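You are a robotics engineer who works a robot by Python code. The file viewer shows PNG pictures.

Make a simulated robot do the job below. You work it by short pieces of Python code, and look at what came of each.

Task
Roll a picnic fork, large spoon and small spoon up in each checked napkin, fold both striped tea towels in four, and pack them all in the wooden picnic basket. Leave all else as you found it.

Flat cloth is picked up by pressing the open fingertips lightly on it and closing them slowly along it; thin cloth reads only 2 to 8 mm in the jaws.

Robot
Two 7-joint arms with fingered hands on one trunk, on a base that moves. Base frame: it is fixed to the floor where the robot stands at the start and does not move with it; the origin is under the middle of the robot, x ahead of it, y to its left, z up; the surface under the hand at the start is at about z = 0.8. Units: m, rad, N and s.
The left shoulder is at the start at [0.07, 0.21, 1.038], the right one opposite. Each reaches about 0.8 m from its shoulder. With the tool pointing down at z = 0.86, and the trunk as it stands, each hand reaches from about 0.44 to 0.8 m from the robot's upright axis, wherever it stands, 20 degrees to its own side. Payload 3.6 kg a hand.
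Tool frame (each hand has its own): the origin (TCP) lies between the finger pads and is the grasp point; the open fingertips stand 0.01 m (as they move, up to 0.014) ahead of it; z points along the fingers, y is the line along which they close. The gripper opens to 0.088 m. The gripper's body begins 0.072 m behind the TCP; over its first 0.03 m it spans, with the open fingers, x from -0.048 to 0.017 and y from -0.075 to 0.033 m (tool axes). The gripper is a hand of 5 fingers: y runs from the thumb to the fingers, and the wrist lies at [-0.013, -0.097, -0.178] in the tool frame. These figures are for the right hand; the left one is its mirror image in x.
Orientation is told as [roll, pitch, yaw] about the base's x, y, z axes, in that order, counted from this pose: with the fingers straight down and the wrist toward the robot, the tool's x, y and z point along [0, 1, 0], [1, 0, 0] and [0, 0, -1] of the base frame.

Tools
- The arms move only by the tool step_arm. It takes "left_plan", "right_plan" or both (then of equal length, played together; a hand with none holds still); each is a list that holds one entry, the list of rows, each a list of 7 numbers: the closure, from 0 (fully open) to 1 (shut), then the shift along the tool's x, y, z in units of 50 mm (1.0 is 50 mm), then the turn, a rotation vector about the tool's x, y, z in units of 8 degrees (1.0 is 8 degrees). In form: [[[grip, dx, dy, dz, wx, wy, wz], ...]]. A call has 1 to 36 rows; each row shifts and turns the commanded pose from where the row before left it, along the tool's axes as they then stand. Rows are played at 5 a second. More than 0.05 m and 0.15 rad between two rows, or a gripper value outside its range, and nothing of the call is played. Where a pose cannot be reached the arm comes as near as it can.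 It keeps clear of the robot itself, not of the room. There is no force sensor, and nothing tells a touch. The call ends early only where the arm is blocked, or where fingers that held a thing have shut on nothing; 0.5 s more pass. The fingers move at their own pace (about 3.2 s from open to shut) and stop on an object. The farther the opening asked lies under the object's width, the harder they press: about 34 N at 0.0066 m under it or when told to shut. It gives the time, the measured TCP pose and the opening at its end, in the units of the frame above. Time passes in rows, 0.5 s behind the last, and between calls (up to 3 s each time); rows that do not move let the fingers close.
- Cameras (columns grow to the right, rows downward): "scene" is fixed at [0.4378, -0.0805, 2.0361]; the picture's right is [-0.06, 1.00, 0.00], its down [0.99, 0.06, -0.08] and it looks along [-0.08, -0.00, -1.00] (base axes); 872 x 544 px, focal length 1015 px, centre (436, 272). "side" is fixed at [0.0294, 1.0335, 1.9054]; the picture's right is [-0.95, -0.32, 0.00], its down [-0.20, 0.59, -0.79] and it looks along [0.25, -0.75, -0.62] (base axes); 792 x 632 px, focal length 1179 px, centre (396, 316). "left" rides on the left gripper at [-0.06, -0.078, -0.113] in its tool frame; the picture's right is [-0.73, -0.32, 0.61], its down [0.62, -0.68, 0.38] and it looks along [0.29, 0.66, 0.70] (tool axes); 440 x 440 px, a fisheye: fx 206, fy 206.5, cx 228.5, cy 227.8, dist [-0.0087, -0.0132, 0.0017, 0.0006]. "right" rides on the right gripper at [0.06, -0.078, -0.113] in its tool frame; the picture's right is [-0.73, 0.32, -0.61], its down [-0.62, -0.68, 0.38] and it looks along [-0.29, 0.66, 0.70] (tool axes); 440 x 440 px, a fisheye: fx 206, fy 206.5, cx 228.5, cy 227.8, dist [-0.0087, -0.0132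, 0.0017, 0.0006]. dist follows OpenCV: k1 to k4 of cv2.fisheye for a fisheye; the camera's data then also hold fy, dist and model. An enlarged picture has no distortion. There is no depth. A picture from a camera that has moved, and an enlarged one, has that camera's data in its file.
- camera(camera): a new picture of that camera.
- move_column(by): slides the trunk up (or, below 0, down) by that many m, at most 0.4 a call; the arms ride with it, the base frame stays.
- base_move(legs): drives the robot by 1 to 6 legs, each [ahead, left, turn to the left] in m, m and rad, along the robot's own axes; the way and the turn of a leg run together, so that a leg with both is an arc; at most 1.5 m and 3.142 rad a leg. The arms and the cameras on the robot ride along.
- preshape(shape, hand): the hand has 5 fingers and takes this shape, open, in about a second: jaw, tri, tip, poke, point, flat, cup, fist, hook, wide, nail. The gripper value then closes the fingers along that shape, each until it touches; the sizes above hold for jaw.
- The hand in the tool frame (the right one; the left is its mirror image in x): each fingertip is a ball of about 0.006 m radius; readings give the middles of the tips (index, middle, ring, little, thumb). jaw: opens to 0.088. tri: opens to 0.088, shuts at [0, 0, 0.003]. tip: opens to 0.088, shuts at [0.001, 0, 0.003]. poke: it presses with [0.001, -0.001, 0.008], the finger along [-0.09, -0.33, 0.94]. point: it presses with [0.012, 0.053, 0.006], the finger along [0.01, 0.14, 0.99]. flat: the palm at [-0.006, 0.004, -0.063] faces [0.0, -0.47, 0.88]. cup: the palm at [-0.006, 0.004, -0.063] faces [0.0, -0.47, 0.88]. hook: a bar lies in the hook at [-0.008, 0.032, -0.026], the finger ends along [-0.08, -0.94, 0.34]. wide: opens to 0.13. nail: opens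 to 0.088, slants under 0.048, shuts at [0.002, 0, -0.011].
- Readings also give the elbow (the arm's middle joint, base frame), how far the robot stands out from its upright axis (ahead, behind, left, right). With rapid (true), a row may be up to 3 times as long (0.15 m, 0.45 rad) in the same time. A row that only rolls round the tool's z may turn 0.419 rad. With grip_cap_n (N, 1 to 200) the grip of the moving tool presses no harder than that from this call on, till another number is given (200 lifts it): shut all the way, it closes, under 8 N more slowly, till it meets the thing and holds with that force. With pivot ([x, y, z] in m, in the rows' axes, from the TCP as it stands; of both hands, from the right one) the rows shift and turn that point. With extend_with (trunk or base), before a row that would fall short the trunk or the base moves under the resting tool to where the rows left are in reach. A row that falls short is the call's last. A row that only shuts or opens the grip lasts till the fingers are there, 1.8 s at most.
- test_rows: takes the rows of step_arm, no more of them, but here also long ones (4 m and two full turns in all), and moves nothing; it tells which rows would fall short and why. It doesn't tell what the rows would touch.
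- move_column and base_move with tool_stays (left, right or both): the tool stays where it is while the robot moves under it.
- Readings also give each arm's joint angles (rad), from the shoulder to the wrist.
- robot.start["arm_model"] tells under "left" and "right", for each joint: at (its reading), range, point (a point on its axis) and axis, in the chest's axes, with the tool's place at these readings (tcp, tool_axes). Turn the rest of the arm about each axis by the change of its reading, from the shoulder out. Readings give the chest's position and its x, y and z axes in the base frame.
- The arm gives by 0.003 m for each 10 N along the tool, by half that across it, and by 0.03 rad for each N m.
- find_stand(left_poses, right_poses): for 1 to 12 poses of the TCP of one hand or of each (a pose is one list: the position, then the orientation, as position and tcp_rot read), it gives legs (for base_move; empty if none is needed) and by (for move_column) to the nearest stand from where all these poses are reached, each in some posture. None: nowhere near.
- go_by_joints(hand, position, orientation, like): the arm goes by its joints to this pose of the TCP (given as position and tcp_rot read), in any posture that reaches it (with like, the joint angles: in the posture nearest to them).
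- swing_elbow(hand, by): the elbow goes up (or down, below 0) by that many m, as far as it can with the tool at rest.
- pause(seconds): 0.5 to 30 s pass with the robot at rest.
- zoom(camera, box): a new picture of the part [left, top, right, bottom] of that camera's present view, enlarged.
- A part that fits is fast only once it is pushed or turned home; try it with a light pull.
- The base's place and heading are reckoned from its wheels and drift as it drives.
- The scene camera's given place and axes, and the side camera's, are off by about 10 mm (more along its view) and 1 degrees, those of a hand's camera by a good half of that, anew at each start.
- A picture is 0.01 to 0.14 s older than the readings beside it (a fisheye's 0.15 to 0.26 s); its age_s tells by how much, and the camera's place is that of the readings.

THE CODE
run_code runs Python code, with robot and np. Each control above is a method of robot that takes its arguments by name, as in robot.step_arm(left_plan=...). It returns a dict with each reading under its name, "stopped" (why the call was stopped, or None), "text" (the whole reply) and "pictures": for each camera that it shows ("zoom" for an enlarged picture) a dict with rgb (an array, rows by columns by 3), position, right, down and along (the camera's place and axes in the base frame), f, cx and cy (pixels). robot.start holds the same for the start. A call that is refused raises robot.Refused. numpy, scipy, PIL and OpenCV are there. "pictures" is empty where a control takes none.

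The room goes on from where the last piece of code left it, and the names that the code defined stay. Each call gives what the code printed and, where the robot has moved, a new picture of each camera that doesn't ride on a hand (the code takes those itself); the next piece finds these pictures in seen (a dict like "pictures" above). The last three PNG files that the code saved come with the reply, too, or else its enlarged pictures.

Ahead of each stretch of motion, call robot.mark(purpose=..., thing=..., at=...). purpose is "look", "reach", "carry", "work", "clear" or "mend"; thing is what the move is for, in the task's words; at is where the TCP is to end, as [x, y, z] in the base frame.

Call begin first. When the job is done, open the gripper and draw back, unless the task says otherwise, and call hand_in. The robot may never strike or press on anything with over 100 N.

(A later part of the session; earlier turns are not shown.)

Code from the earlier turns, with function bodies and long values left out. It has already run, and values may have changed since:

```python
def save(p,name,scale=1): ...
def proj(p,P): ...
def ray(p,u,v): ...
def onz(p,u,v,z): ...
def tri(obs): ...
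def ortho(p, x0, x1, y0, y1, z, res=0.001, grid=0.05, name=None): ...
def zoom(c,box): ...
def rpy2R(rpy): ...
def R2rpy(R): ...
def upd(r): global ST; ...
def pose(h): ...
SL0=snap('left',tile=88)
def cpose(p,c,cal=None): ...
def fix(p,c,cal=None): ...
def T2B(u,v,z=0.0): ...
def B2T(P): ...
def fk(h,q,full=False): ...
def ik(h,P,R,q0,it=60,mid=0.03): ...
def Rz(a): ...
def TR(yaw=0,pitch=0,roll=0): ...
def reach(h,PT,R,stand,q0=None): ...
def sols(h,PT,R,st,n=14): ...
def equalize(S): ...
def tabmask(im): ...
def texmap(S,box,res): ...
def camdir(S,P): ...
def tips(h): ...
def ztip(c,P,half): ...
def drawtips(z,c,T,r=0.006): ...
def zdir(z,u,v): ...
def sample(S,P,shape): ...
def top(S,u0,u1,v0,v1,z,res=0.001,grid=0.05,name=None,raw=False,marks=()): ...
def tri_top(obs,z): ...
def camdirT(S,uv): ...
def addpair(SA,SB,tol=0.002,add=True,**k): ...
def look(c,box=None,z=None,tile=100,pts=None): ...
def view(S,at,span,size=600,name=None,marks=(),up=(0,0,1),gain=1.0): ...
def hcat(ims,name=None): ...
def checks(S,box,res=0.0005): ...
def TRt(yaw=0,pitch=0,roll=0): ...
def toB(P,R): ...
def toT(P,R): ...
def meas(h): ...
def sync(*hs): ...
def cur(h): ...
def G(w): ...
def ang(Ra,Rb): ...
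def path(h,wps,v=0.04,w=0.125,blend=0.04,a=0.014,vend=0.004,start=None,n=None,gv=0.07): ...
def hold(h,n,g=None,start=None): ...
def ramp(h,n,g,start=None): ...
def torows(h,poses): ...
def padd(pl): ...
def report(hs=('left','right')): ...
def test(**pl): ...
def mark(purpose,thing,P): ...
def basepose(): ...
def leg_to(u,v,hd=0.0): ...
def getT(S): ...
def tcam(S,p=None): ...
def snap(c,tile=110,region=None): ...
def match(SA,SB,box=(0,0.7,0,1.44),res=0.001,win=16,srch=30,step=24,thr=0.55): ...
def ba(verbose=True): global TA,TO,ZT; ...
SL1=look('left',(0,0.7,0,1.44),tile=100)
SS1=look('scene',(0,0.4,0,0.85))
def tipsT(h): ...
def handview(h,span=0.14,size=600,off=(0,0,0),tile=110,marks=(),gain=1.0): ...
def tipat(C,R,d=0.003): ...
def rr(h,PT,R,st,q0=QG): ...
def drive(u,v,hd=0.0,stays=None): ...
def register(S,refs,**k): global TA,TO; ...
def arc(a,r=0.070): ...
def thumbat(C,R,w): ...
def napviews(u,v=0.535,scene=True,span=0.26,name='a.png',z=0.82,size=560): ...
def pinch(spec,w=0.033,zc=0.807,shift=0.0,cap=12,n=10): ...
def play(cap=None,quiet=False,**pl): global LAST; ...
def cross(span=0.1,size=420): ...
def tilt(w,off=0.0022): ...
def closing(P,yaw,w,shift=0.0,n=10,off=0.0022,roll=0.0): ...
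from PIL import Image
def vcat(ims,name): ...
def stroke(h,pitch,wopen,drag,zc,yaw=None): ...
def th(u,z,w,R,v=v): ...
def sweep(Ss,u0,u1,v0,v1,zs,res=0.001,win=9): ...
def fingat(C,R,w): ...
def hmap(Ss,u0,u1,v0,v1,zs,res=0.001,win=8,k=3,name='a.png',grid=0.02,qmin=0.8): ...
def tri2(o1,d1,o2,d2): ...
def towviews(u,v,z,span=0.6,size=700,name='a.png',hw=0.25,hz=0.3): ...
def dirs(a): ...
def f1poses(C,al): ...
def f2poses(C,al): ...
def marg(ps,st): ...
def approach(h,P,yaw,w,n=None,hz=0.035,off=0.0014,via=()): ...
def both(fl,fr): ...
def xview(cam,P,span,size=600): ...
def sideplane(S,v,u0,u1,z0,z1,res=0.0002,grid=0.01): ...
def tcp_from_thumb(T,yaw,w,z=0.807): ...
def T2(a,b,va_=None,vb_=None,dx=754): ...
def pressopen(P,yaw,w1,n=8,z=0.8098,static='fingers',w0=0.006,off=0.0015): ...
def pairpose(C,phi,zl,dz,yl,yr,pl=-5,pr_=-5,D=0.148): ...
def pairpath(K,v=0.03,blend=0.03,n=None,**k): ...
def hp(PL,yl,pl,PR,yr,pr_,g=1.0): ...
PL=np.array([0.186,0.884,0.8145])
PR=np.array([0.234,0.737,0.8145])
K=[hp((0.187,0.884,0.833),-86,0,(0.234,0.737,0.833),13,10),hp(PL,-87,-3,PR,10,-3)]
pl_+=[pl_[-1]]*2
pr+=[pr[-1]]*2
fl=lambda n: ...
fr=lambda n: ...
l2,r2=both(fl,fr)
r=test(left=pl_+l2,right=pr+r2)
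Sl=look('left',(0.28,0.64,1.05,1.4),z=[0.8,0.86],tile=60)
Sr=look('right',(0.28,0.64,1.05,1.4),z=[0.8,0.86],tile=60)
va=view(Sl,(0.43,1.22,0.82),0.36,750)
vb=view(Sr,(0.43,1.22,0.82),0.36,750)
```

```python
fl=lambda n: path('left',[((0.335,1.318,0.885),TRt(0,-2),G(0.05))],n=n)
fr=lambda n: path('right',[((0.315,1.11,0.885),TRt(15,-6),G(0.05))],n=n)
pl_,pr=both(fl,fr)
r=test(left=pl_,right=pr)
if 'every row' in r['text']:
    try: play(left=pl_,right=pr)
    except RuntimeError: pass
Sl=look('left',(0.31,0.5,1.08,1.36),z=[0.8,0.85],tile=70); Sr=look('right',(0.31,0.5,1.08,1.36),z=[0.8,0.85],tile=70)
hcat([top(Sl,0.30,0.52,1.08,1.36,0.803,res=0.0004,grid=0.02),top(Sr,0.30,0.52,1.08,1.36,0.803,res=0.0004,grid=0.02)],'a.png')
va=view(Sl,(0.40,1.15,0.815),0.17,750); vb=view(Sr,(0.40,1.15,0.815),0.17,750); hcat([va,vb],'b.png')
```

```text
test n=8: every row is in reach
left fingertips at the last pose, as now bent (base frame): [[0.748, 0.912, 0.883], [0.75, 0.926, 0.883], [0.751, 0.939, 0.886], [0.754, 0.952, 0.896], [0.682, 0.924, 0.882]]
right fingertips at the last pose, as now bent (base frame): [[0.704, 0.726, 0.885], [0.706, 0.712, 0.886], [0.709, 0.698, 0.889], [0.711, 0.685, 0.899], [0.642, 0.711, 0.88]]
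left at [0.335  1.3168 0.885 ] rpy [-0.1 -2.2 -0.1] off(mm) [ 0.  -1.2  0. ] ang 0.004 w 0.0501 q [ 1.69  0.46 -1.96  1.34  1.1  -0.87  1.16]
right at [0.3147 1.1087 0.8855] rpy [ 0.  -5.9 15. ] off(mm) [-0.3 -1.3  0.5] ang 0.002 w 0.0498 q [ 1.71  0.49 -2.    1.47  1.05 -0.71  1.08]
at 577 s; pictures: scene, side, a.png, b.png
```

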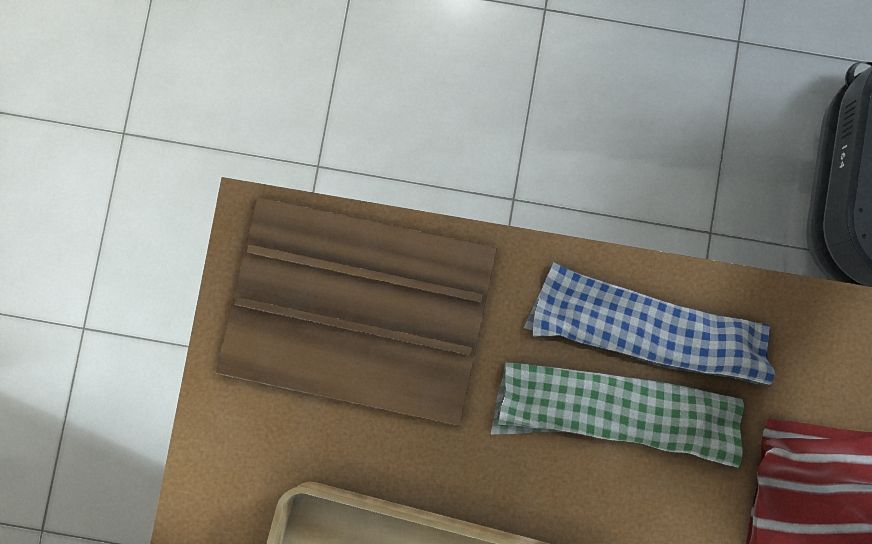

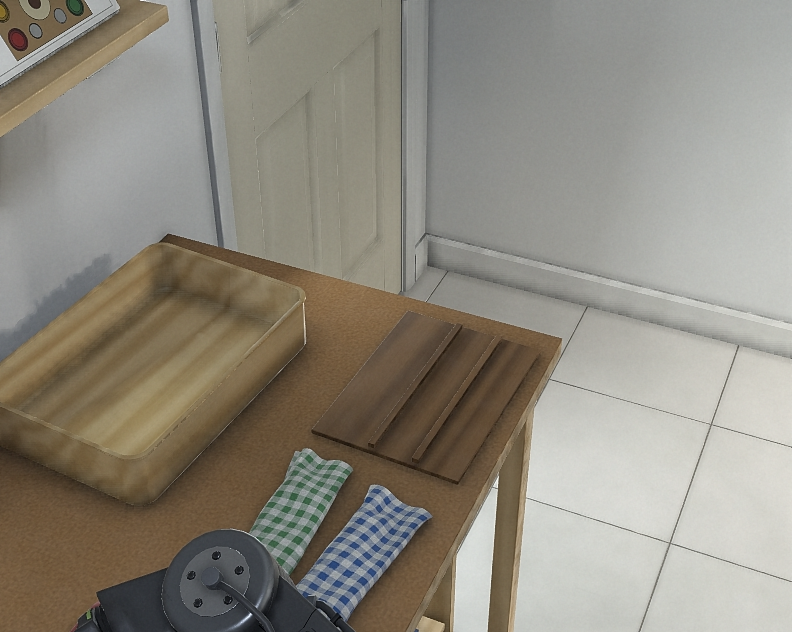

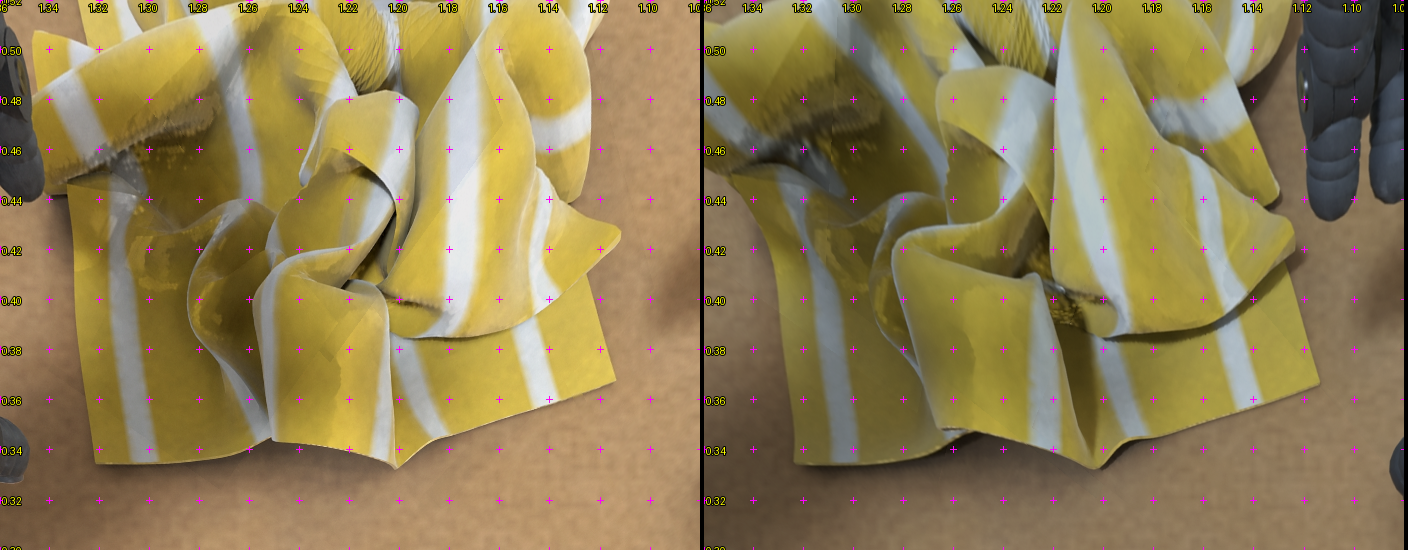

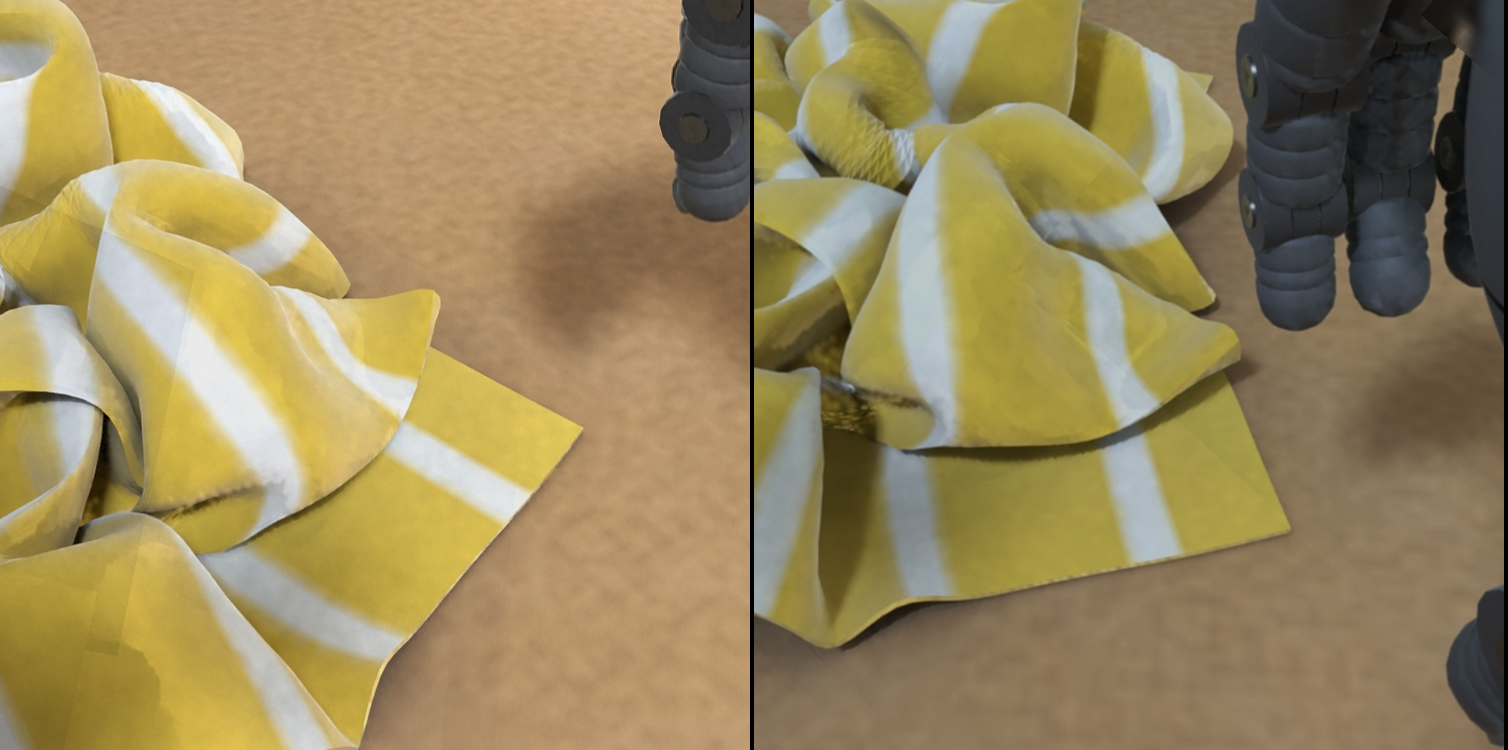

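```python
YR,YL=14,5; dR=dirs(YR)[0]; WL=0.05
T0=np.array([0.3700,1.1335,0.8050]); w0,w1=0.009,0.051
def thpose(T,w,off,dz=0):
    R=TRt(YR,tilt(w,off)); return (thumbat(T+[0,0,dz],R,w),R,G(w))
p0=thpose(T0,w0,0.0045)
fr=lambda n: path('right',[(p0[0]+[-0.006,0,0.035],p0[1],G(w0),0.03),(p0[0]+[0,0,0.008],p0[1],G(w0),0.014),(p0[0],p0[1],G(w0),0.005)],blend=0.02,n=n)
PL=tcp_from_thumb((0.346,1.303),YL,WL,0.8068)
fl=lambda n: approach('left',PL,YL,WL,n,hz=0.035,off=0.0015)
al,ar=both(fl,fr); ar+=[ar[-1]]
for k in range(1,11):
    w=w0+(w1-w0)*k/10; ar.append(thpose(T0-dR*(w-w0),w,0.0045))
ar+=[ar[-1]]
al=fl(len(ar)-8)
r=test(left=al,right=ar)
if 'every row' in r['text']:
    mark('reach','yellow striped tea towel',(0.37,1.22,0.807))
    try: play(left=al,right=ar,cap=14)
    except RuntimeError: pass
    vl,_=handview('left',span=0.14,size=600); vr,_=handview('right',span=0.14,size=600)
    hcat([vl,vr],'a.png'); print(tipsT('left').round(4),tipsT('right').round(4))
```

```text
test n=24: every row is in reach
left fingertips at the last pose, as now bent (base frame): [[0.787, 0.898, 0.805], [0.788, 0.912, 0.805], [0.789, 0.926, 0.808], [0.791, 0.939, 0.818], [0.725, 0.904, 0.804]]
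right fingertips at the last pose, as now bent (base frame): [[0.75, 0.741, 0.808], [0.752, 0.727, 0.809], [0.754, 0.713, 0.812], [0.756, 0.7, 0.822], [0.688, 0.728, 0.806]]
left at [0.3773 1.3047 0.811 ] rpy [ 0.  -1.1  5.2] off(mm) [ 0.4 -1.   4.2] ang 0.006 w 0.0498 q [ 1.49  0.22 -1.96  0.87  1.16 -0.78  1.07]
right at [0.3599 1.1303 0.8122] rpy [ 0.3 -4.1 13.8] off(mm) [ 0.3 -0.6  2.5] ang 0.006 w 0.0462 q [ 1.52  0.26 -2.02  1.02  1.2  -0.58  0.89]
[[0.4092 1.3032 0.8077]
 [0.4074 1.317  0.809 ]
 [0.4075 1.3308 0.8111]
 [0.4084 1.3435 0.8218]
 [0.3456 1.3011 0.8091]] [[0.3894 1.143  0.8111]
 [0.3922 1.1296 0.8113]
 [0.3965 1.116  0.8146]
 [0.3991 1.1036 0.824 ]
 [0.3331 1.123  0.8076]]
at 583 s; pictures: scene, side, a.png
```

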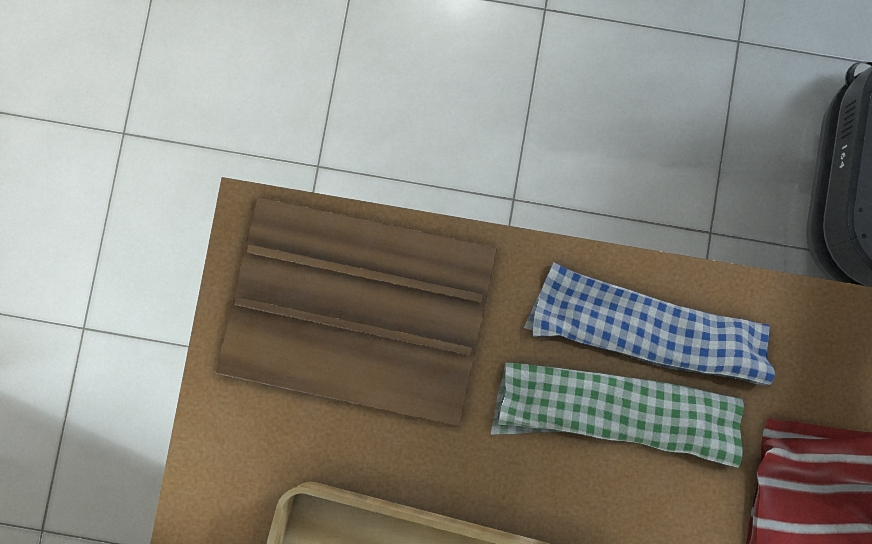

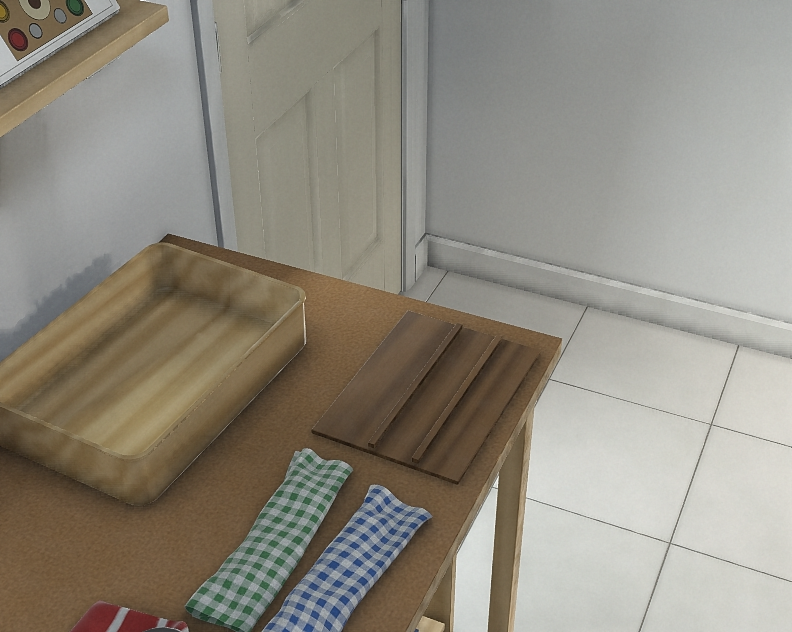

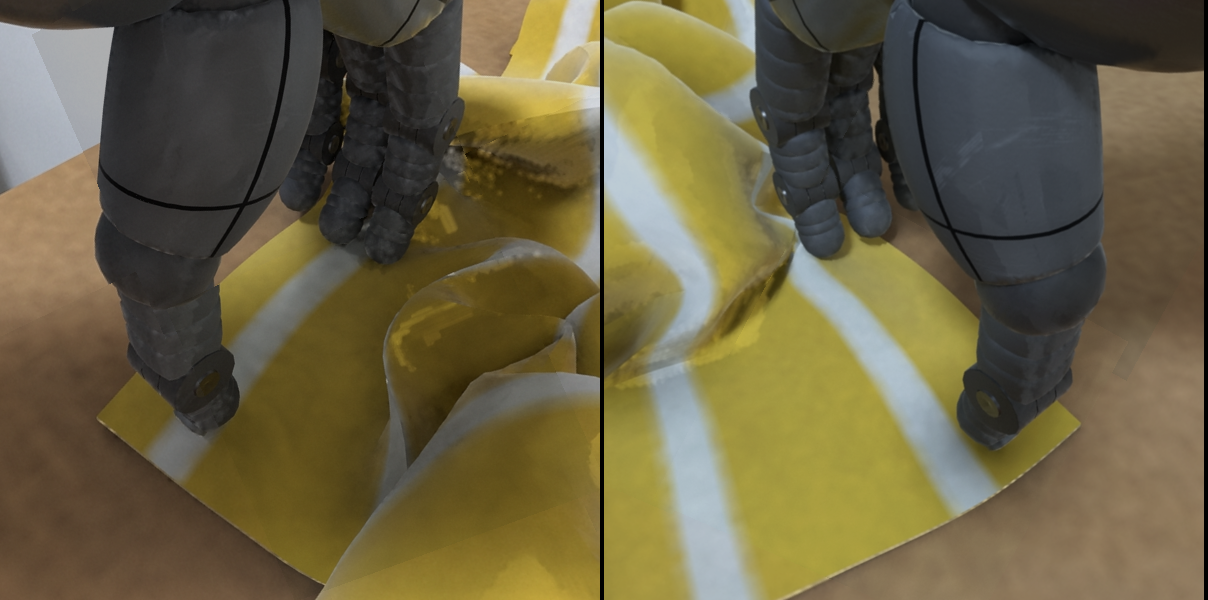

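```python
PRc=np.r_[cur('right')[0][:2],0.8068]
cr=[(PRc,TRt(YR,tilt(0.049,0.0016)),G(0.049))]*2+closing(PRc,YR,0.049,shift=0.019,n=11,off=0.0016)
cl=[(PL,TRt(YL,tilt(WL,0.0019)),G(WL))]*2+closing(PL,YL,WL,shift=0.020,n=11,off=0.0017)
try: play(left=cl,right=cr,cap=14)
except RuntimeError: pass
vl,_=handview('left',span=0.14,size=600); vr,_=handview('right',span=0.14,size=600)
hcat([vl,vr],'a.png'); print(tipsT('left').round(4),tipsT('right').round(4))
```

```text
left at [0.3972 1.3058 0.8099] rpy [ 0.  -4.9  5.1] off(mm) [ 0.3 -1.6  3.1] ang 0.001 w 0.0064 q [ 1.46  0.18 -1.96  0.76  1.12 -0.71  1.06]
right at [0.3779 1.1346 0.8093] rpy [ 0.1 -4.7 13.8] off(mm) [-0.1 -0.9  2.5] ang 0.005 w 0.0087 q [ 1.48  0.18 -1.98  0.85  1.29 -0.56  0.75]
[[0.4057 1.3009 0.8078]
 [0.4048 1.3165 0.8074]
 [0.3991 1.3304 0.8105]
 [0.3982 1.341  0.8205]
 [0.3933 1.3048 0.8095]] [[0.3868 1.1419 0.8067]
 [0.3901 1.1266 0.808 ]
 [0.3893 1.1137 0.8087]
 [0.3935 1.1015 0.8198]
 [0.3757 1.1334 0.8112]]
at 587 s; pictures: scene, side, a.png
```

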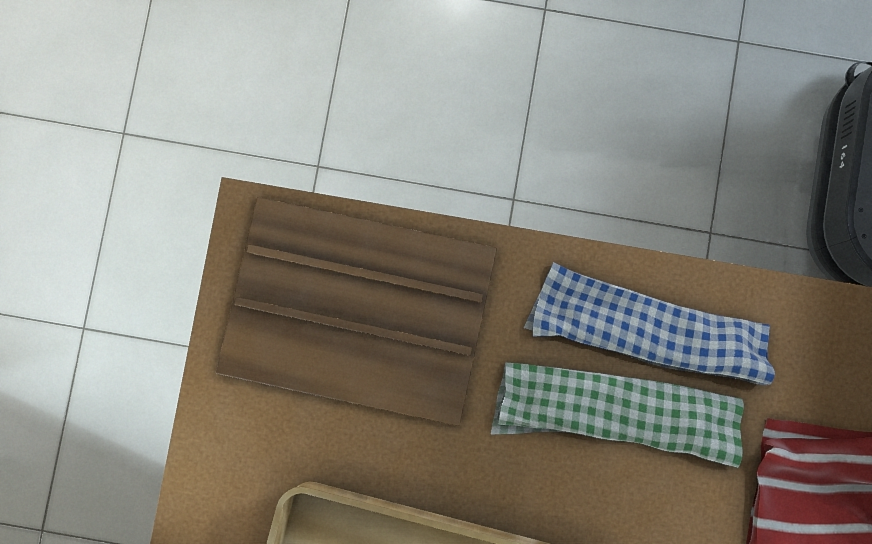

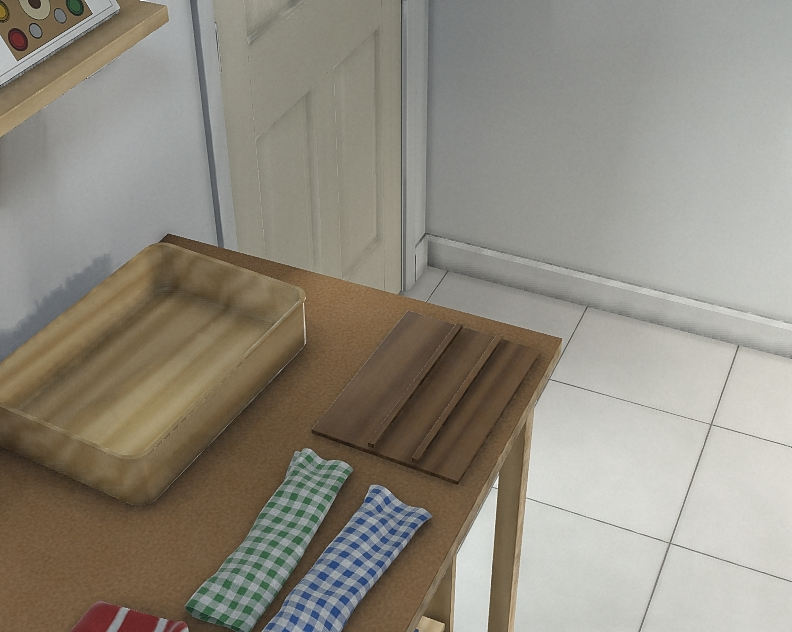

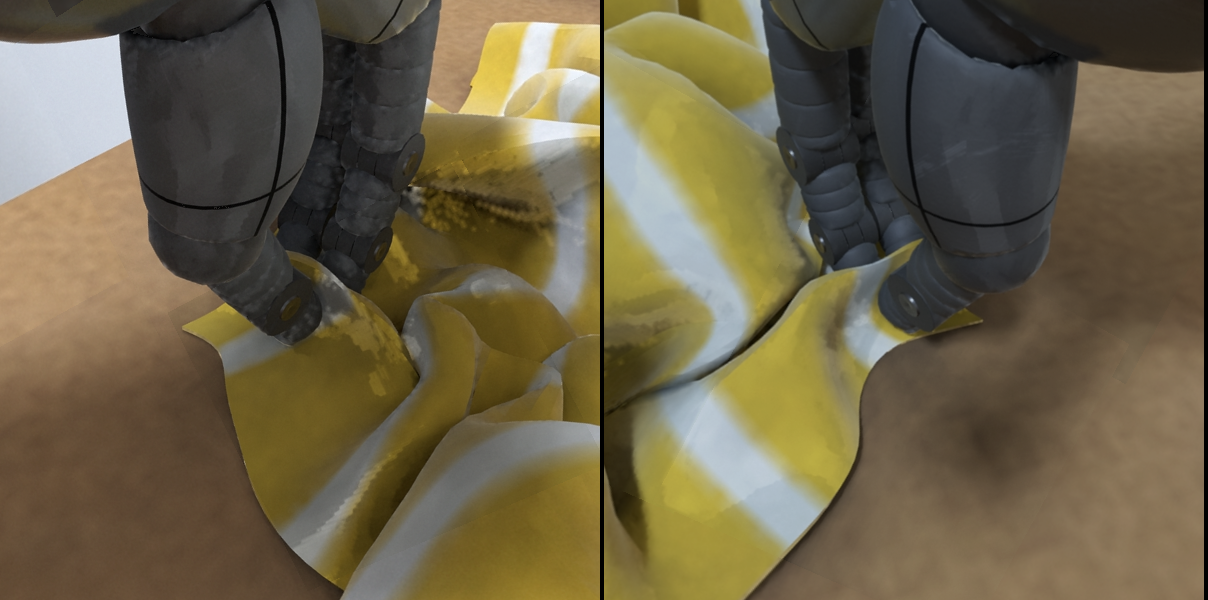

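```python
mark('work','yellow striped tea towel',(0.1,1.195,1.25))
K=[hp((0.388,1.308,0.828),4,-5,(0.368,1.131,0.828),12,-5),hp((0.31,1.33,0.93),-4,-6,(0.305,1.068,0.93),8,-6)]
pl_,pr=pairpath(K,v=0.02,blend=0.012)
r=test(left=pl_,right=pr)
if 'every row' in r['text']:
    try: play(left=pl_,right=pr,cap=14)
    except RuntimeError: pass
a,b=napviews(0.36,1.2,scene=False,span=0.42,z=0.88,size=650)
```

```text
test n=11: every row is in reach
left fingertips at the last pose, as now bent (base frame): [[0.7, 0.928, 0.928], [0.702, 0.943, 0.928], [0.701, 0.958, 0.93], [0.702, 0.969, 0.941], [0.688, 0.935, 0.93]]
right fingertips at the last pose, as now bent (base frame): [[0.667, 0.68, 0.928], [0.668, 0.665, 0.929], [0.664, 0.652, 0.93], [0.664, 0.639, 0.941], [0.655, 0.675, 0.931]]
left at [0.3101 1.3285 0.93  ] rpy [ 0.3 -6.  -3.9] off(mm) [ 0.1 -1.5  0. ] ang 0.005 w 0.0059 q [ 1.81  0.58 -1.99  1.57  1.05 -0.88  1.2 ]
right at [0.3042 1.067  0.9303] rpy [ 0.1 -6.   7.9] off(mm) [-0.8 -1.   0.3] ang 0.003 w 0.0084 q [ 1.85  0.59 -2.05  1.59  1.09 -0.8   1.16]
at 590 s; pictures: scene, side, a.png
```

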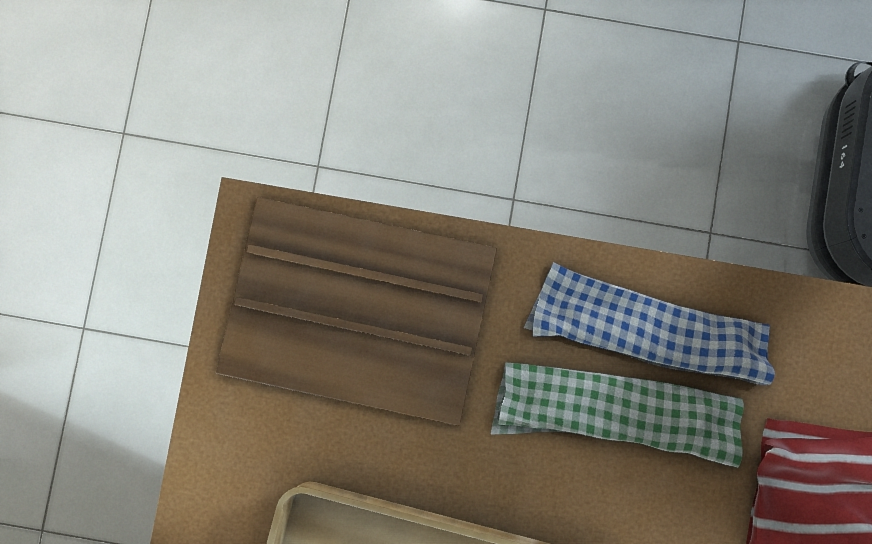

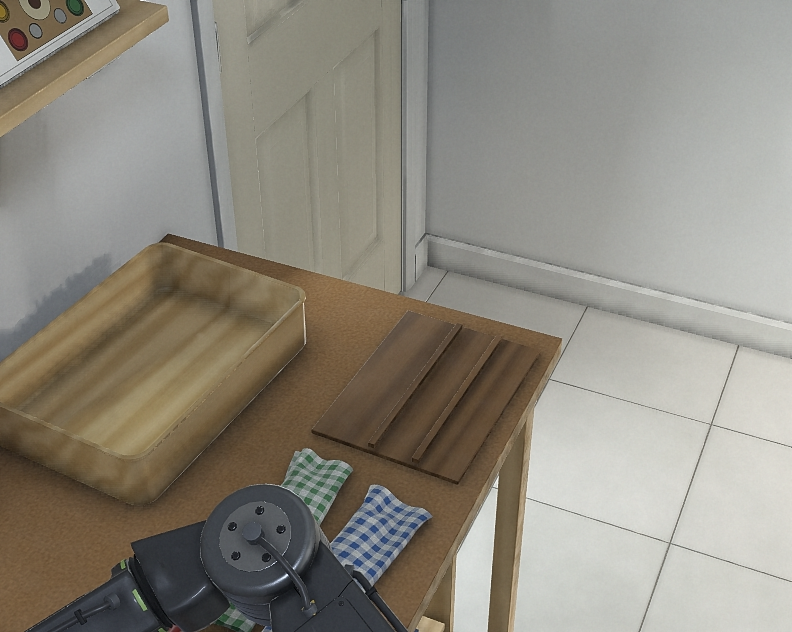

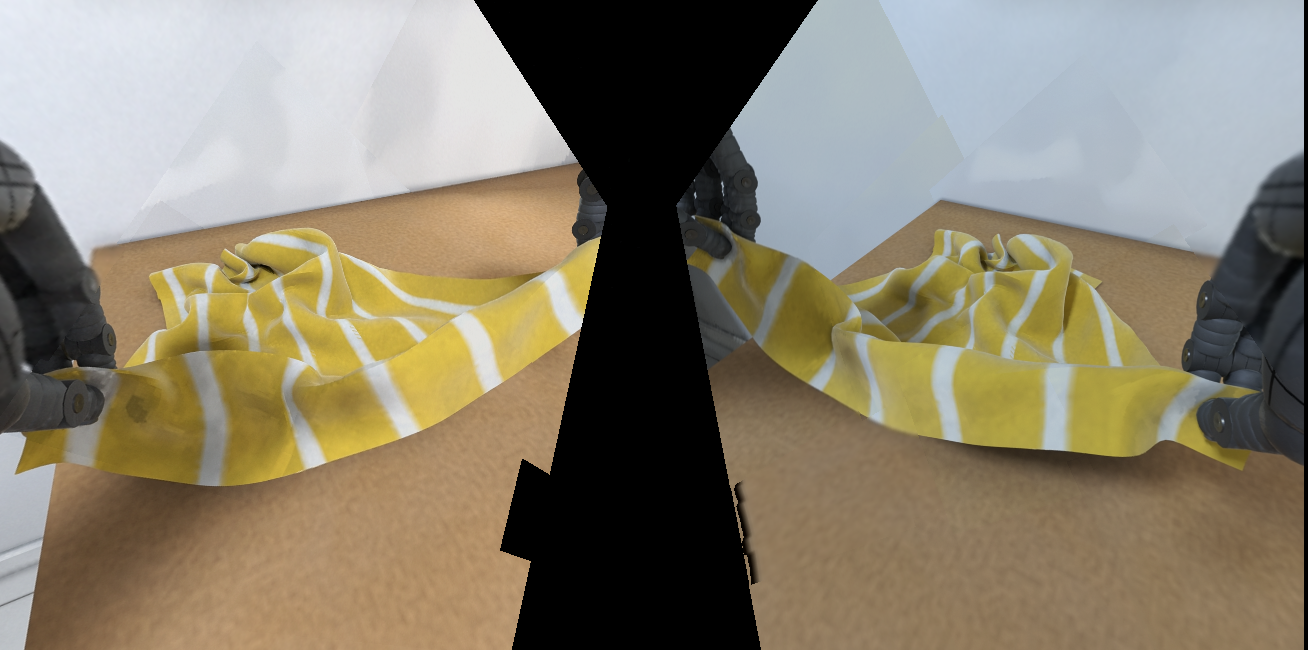

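```python
bp=basepose()
for cz in (1.12,1.2,1.28):
  st=(bp[0],bp[1],bp[2],cz); print('chest',cz)
  for u,z in ((0.05,1.255),(0.07,1.255),(0.10,1.255),(0.33,1.0),(0.125,0.812)):
    print(u,z,[(y,p,float(rr('left',np.array([u,1.345,z]),TRt(-y,p),st)),float(rr('right',np.array([u,1.045,z]),TRt(y,p),st))) for y,p in ((10,0),(10,-15),(30,0),(30,-15),(30,-30))])
Image.new('RGB',(8,8)).save('a.png')
```

```text
chest 1.12
0.05 1.255 [(10, 0, 0.01, -0.002), (10, -15, 0.04, 0.03), (30, 0, 0.03, 0.03), (30, -15, 0.14, 0.14), (30, -30, 0.23, 0.23)]
0.07 1.255 [(10, 0, 0.01, 0.01), (10, -15, 0.07, 0.06), (30, 0, 0.05, 0.05), (30, -15, 0.17, 0.16), (30, -30, 0.28, 0.28)]
0.1 1.255 [(10, 0, 0.04, 0.03), (10, -15, 0.11, 0.1), (30, 0, 0.08, 0.07), (30, -15, 0.2, 0.19), (30, -30, 0.33, 0.33)]
0.33 1.0 [(10, 0, 0.36, 0.36), (10, -15, 0.48, 0.48), (30, 0, 0.41, 0.41), (30, -15, 0.66, 0.66), (30, -30, 0.93, 0.92)]
0.125 0.812 [(10, 0, 0.3, 0.3), (10, -15, 0.26, 0.26), (30, 0, 0.41, 0.4), (30, -15, 0.33, 0.33), (30, -30, 0.33, 0.33)]
chest 1.2
0.05 1.255 [(10, 0, 0.07, 0.06), (10, -15, 0.1, 0.09), (30, 0, 0.13, 0.12), (30, -15, 0.19, 0.18), (30, -30, 0.01, 0.01)]
0.07 1.255 [(10, 0, 0.09, 0.08), (10, -15, 0.13, 0.12), (30, 0, 0.15, 0.14), (30, -15, 0.24, 0.24), (30, -30, 0.07, 0.06)]
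0.1 1.255 [(10, 0, 0.12, 0.11), (10, -15, 0.16, 0.15), (30, 0, 0.17, 0.16), (30, -15, 0.28, 0.27), (30, -30, 0.16, 0.15)]
0.33 1.0 [(10, 0, 0.44, 0.44), (10, -15, 0.57, 0.57), (30, 0, 0.51, 0.51), (30, -15, 0.79, 0.8), (30, -30, 0.98, 0.97)]
0.125 0.812 [(10, 0, 0.39, 0.39), (10, -15, 0.41, 0.42), (30, 0, 0.56, 0.56), (30, -15, 0.52, 0.51), (30, -30, 0.56, 0.55)]
chest 1.28
0.05 1.255 [(10, 0, 0.14, 0.13), (10, -15, -0.042, -0.047), (30, 0, 0.18, 0.18), (30, -15, 0.01, -0.005), (30, -30, -0.115, -0.119)]
0.07 1.255 [(10, 0, 0.16, 0.15), (10, -15, 0.01, -0.006), (30, 0, 0.23, 0.22), (30, -15, 0.07, 0.07), (30, -30, -0.065, -0.069)]
0.1 1.255 [(10, 0, 0.18, 0.17), (10, -15, 0.1, 0.1), (30, 0, 0.25, 0.24), (30, -15, 0.17, 0.17), (30, -30, 0.02, 0.02)]
0.33 1.0 [(10, 0, 0.54, 0.54), (10, -15, 0.67, 0.67), (30, 0, 0.64, 0.64), (30, -15, 0.94, 0.95), (30, -30, 1.04, 1.05)]
0.125 0.812 [(10, 0, 0.52, 0.53), (10, -15, 0.55, 0.55), (30, 0, 0.79, 0.78), (30, -15, 0.77, 0.77), (30, -30, 0.85, 0.84)]
at 590 s; pictures: a.png
```

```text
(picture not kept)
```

```python
mark('work','yellow striped tea towel',(0.058,1.195,1.26))
K=[hp((0.2,1.342,1.13),-15,-14,(0.2,1.048,1.13),16,-14),hp((0.115,1.343,1.255),-24,-20,(0.115,1.047,1.255),24,-20),hp((0.058,1.343,1.262),-28,-22,(0.058,1.047,1.262),28,-22)]
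pl_,pr=pairpath(K,v=0.028,blend=0.03)
r=test(left=pl_,right=pr)
if 'every row' in r['text']:
    try: play(left=pl_,right=pr,cap=14)
    except RuntimeError: pass
Sl=look('left',(0.0,0.14,1.0,1.4),z=[0.8,0.86,1.0,1.2],tile=110); Sr=look('right',(0.0,0.14,1.0,1.4),z=[0.8,0.86,1.0,1.2],tile=110)
va=view(Sl,(0.058,1.195,0.98),0.62,750); vb=view(Sr,(0.058,1.195,0.98),0.62,750); hcat([va,vb],'a.png')
```

```text
test n=19: every row is in reach
left fingertips at the last pose, as now bent (base frame): [[0.447, 0.966, 1.262], [0.455, 0.979, 1.262], [0.458, 0.993, 1.263], [0.463, 1.004, 1.273], [0.439, 0.977, 1.26]]
right fingertips at the last pose, as now bent (base frame): [[0.416, 0.689, 1.263], [0.421, 0.676, 1.264], [0.423, 0.662, 1.263], [0.424, 0.65, 1.274], [0.407, 0.681, 1.262]]
left at [0.0578 1.3417 1.262 ] rpy [  0.  -22.1 -27.8] off(mm) [-0.2 -1.3  0. ] ang 0.004 w 0.0059 q [ 2.49  1.1  -1.54  2.17  1.75 -1.22  0.76]
right at [0.0568 1.0455 1.2619] rpy [  0.2 -21.9  27.7] off(mm) [-1.2 -1.5 -0.1] ang 0.005 w 0.0062 q [ 2.6   1.11 -1.65  2.17  1.79 -1.18  0.74]
at 595 s; pictures: scene, side, a.png
```

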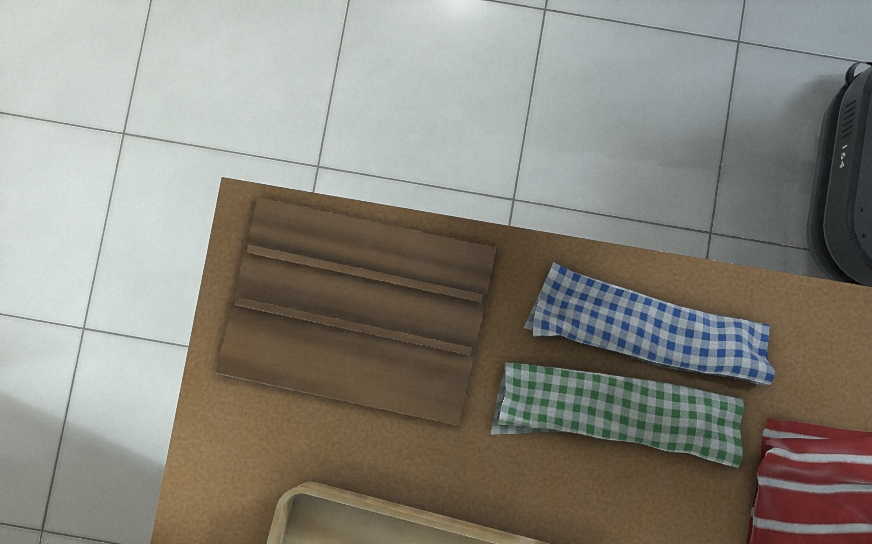

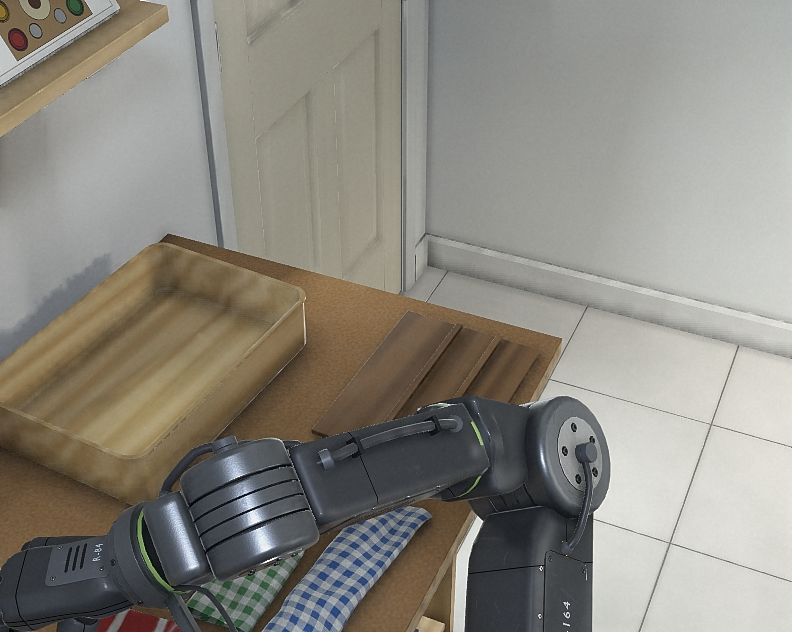

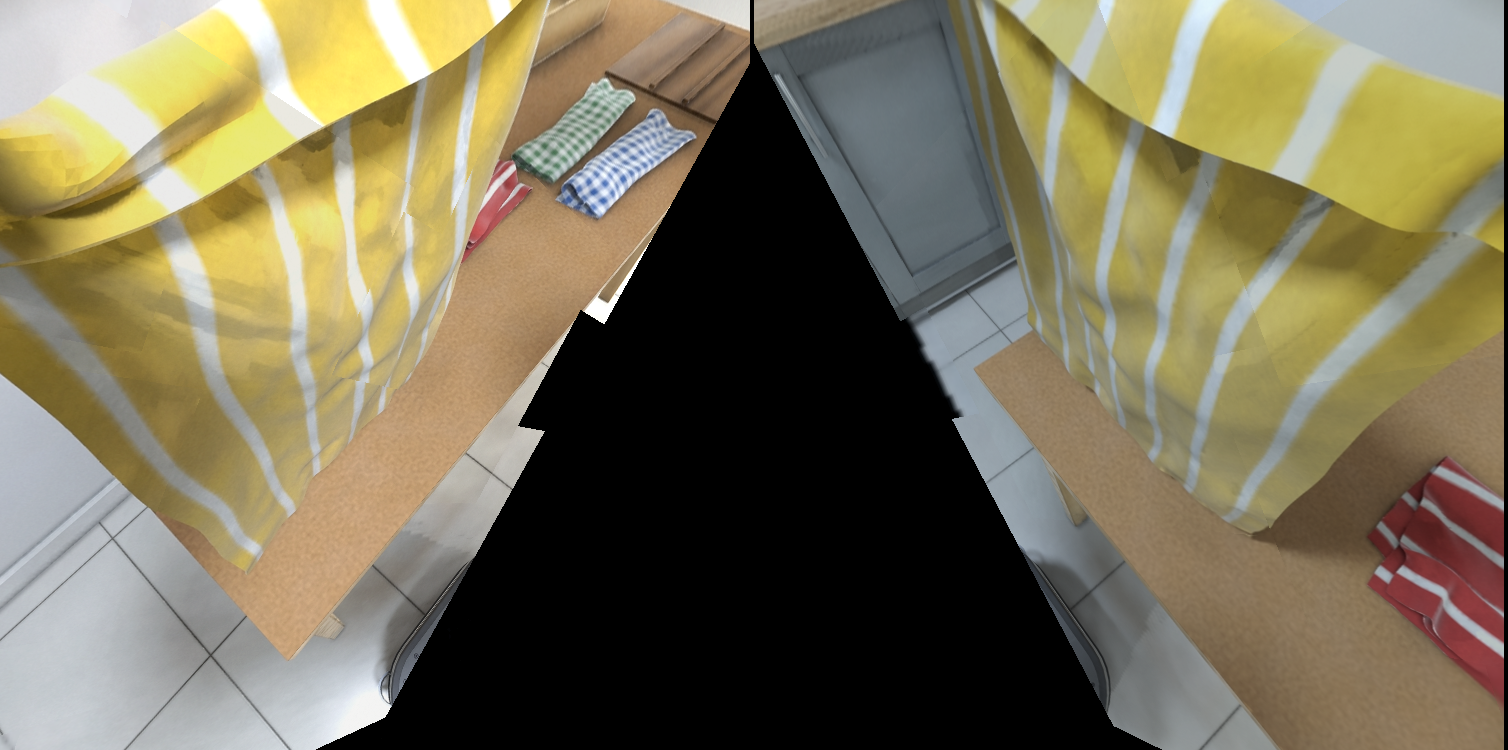

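```python
Sl=look('left',(0.02,0.12,1.0,1.4),z=[0.8,0.86],tile=60); Sr=look('right',(0.02,0.12,1.0,1.4),z=[0.8,0.86],tile=60)
va=view(Sl,(0.06,1.23,0.82),0.38,750); vb=view(Sr,(0.06,1.16,0.82),0.38,750)
hcat([va,vb],'a.png')
```

```text
at 597 s; pictures: a.png
```

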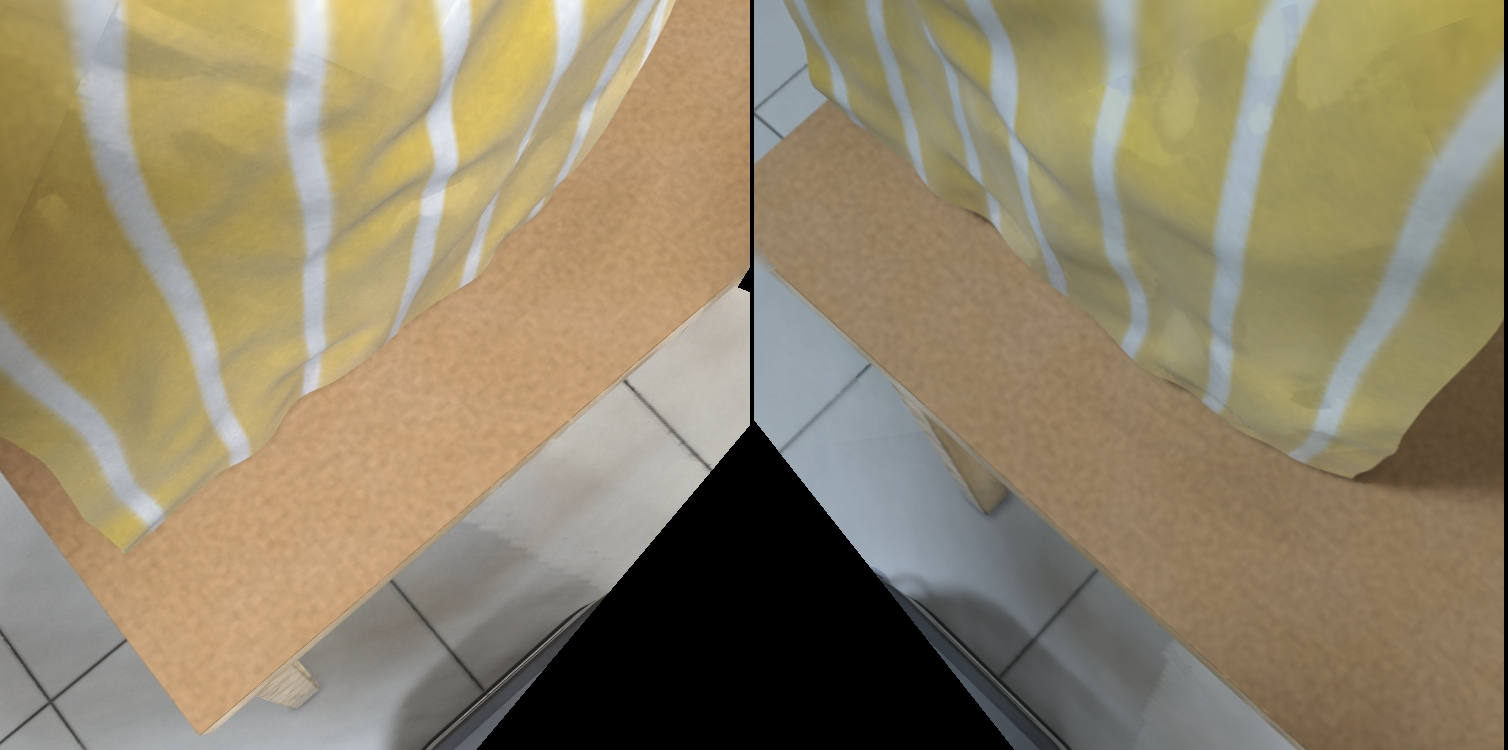

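```python
for a,b in [((157,522),(850,118)),((240,460),(922,180)),((308,393),(995,225)),((392,338),(1058,288)),((467,285),(1130,355)),((535,215),(1213,408))]: print(T2(a,b))
for p in [(1357,477),(1298,459),(1213,408)]:
    d=ray(vb,p[0]-754,p[1]); o=vb['position']; print((o+d*(0.803-o[2])/d[2]).round(3))
Image.new('RGB',(8,8)).save('a.png')
```

```text
(array([0.0617, 1.3583, 0.8458]), np.float64(0.0019))
(array([0.0643, 1.3104, 0.8338]), np.float64(0.0011))
(array([0.0709, 1.264 , 0.8324]), np.float64(0.0004))
(array([0.066 , 1.2143, 0.8352]), np.float64(0.0009))
(array([0.0653, 1.1646, 0.8292]), np.float64(0.001))
(array([0.07  , 1.1145, 0.8372]), np.float64(0.0008))
[0.101 1.042 0.803]
[0.089 1.07  0.803]
[0.08  1.12  0.803]
at 597 s; pictures: a.png
```

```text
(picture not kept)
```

```python
mark('work','yellow striped tea towel',(0.325,1.195,0.986))
K=[hp((0.058,1.343,1.238),-28,-22,(0.058,1.047,1.238),28,-22),hp((0.078,1.343,1.229),-27,-21,(0.078,1.047,1.229),27,-21),hp((0.325,1.344,0.987),-10,-12,(0.325,1.046,0.987),10,-12)]
fl=lambda n: path('left',[K[0][0]+(0.012,),K[1][0]+(0.012,),K[2][0]+(0.025,)],blend=0.01,n=n)
fr=lambda n: path('right',[K[0][1]+(0.012,),K[1][1]+(0.012,),K[2][1]+(0.025,)],blend=0.01,n=n)
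pl_,pr=both(fl,fr)
r=test(left=pl_,right=pr)
if 'every row' in r['text']:
    try: play(left=pl_,right=pr,cap=14)
    except RuntimeError: pass
Sl=look('left',(0.0,0.4,0.98,1.42),tile=100); Sr=look('right',(0.0,0.4,0.98,1.42),tile=100)
hcat([top(Sl,0.0,0.42,0.95,1.42,0.803,res=0.0008),top(Sr,0.0,0.42,0.95,1.42,0.803,res=0.0008)],'a.png')
```

```text
test n=19: every row is in reach
left fingertips at the last pose, as now bent (base frame): [[0.715, 0.94, 0.986], [0.718, 0.954, 0.985], [0.718, 0.968, 0.988], [0.72, 0.98, 0.998], [0.704, 0.947, 0.986]]
right fingertips at the last pose, as now bent (base frame): [[0.685, 0.657, 0.986], [0.685, 0.643, 0.986], [0.68, 0.628, 0.987], [0.681, 0.616, 0.998], [0.674, 0.651, 0.987]]
left at [0.3246 1.3425 0.9871] rpy [  0.2 -12.1 -10. ] off(mm) [-0.4 -1.5  0.1] ang 0.003 w 0.0059 q [ 1.87  0.67 -1.94  1.58  1.08 -0.8   1.03]
right at [0.324  1.0446 0.9867] rpy [  0.2 -12.    9.8] off(mm) [-1.  -1.4 -0.3] ang 0.005 w 0.0062 q [ 1.91  0.67 -2.    1.58  1.1  -0.76  1.04]
at 601 s; pictures: scene, side, a.png
```

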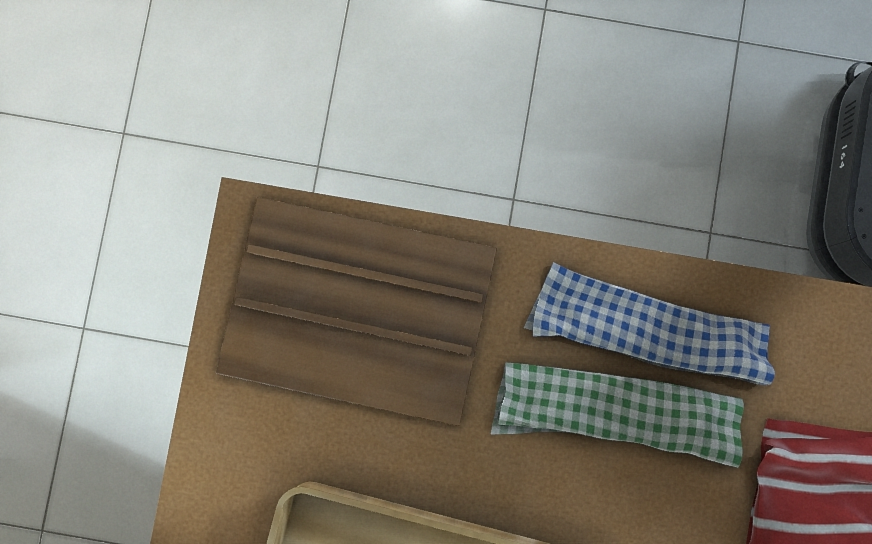

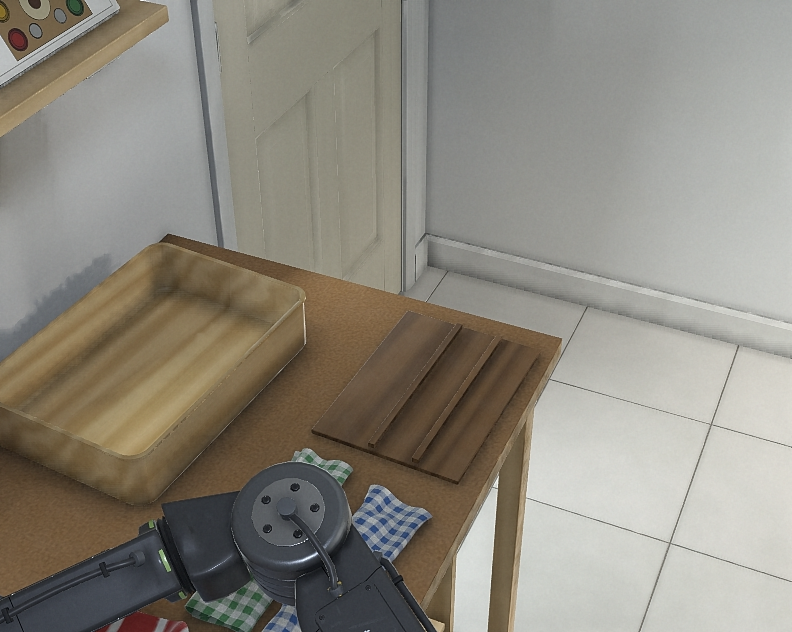

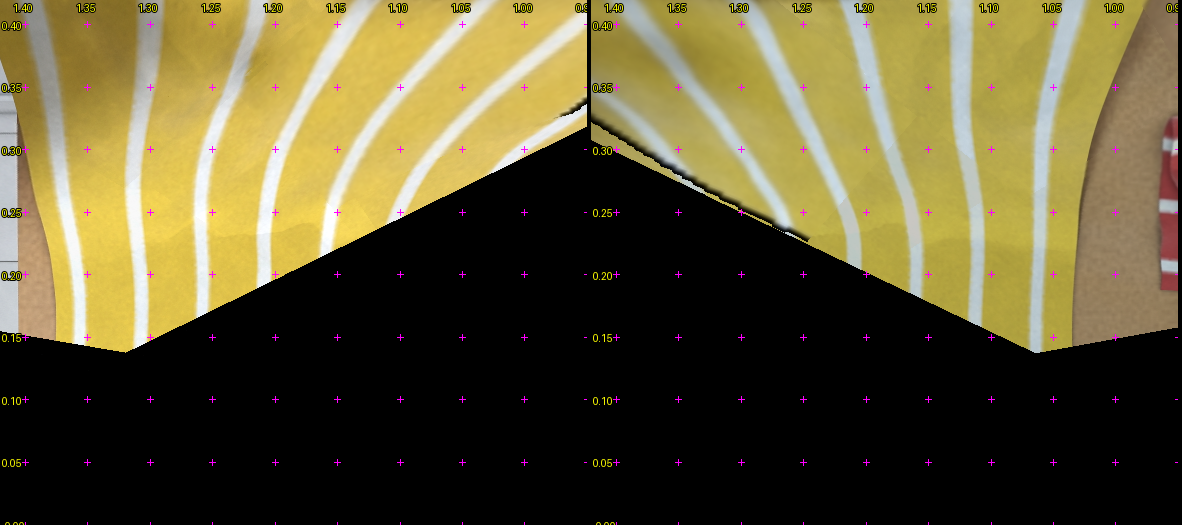

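```python
mark('work','yellow striped tea towel',(0.125,1.203,0.815))
K=[hp((0.29,1.348,0.982),-9,-8,(0.29,1.05,0.982),9,-8),hp((0.225,1.351,0.945),-7,0,(0.225,1.053,0.945),7,0),hp((0.155,1.353,0.878),-5,14,(0.155,1.055,0.878),5,14)]
pl_,pr=pairpath(K,v=0.022,blend=0.03)
r=test(left=pl_,right=pr)
if 'every row' in r['text']:
    try: play(left=pl_,right=pr,cap=14)
    except RuntimeError: pass
Sl=look('left',(0.0,0.4,0.98,1.42),tile=100); Sr=look('right',(0.0,0.4,0.98,1.42),tile=100)
hcat([top(Sl,0.0,0.42,0.95,1.42,0.803,res=0.0008),top(Sr,0.0,0.42,0.95,1.42,0.803,res=0.0008)],'a.png')
hcat([view(Sl,(0.15,1.25,0.83),0.4,650),view(Sr,(0.15,1.16,0.83),0.4,650)],'b.png')
```

```text
test n=13: every row is in reach
left fingertips at the last pose, as now bent (base frame): [[0.547, 0.968, 0.873], [0.549, 0.983, 0.873], [0.548, 0.997, 0.877], [0.554, 1.008, 0.887], [0.537, 0.974, 0.879]]
right fingertips at the last pose, as now bent (base frame): [[0.515, 0.684, 0.873], [0.515, 0.67, 0.873], [0.51, 0.656, 0.876], [0.514, 0.644, 0.886], [0.506, 0.679, 0.878]]
left at [0.1548 1.3515 0.8783] rpy [ 0.  13.9 -5.1] off(mm) [-0.2 -1.5  0.3] ang 0.003 w 0.0059 q [ 1.84  0.8  -2.05  1.99  1.23 -1.06  1.22]
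right at [0.1538 1.0548 0.8782] rpy [-0.  13.8  4.9] off(mm) [-1.2 -0.2  0.2] ang 0.004 w 0.0062 q [ 1.89  0.73 -2.11  1.99  1.24 -1.03  1.28]
at 604 s; pictures: scene, side, a.png, b.png
```

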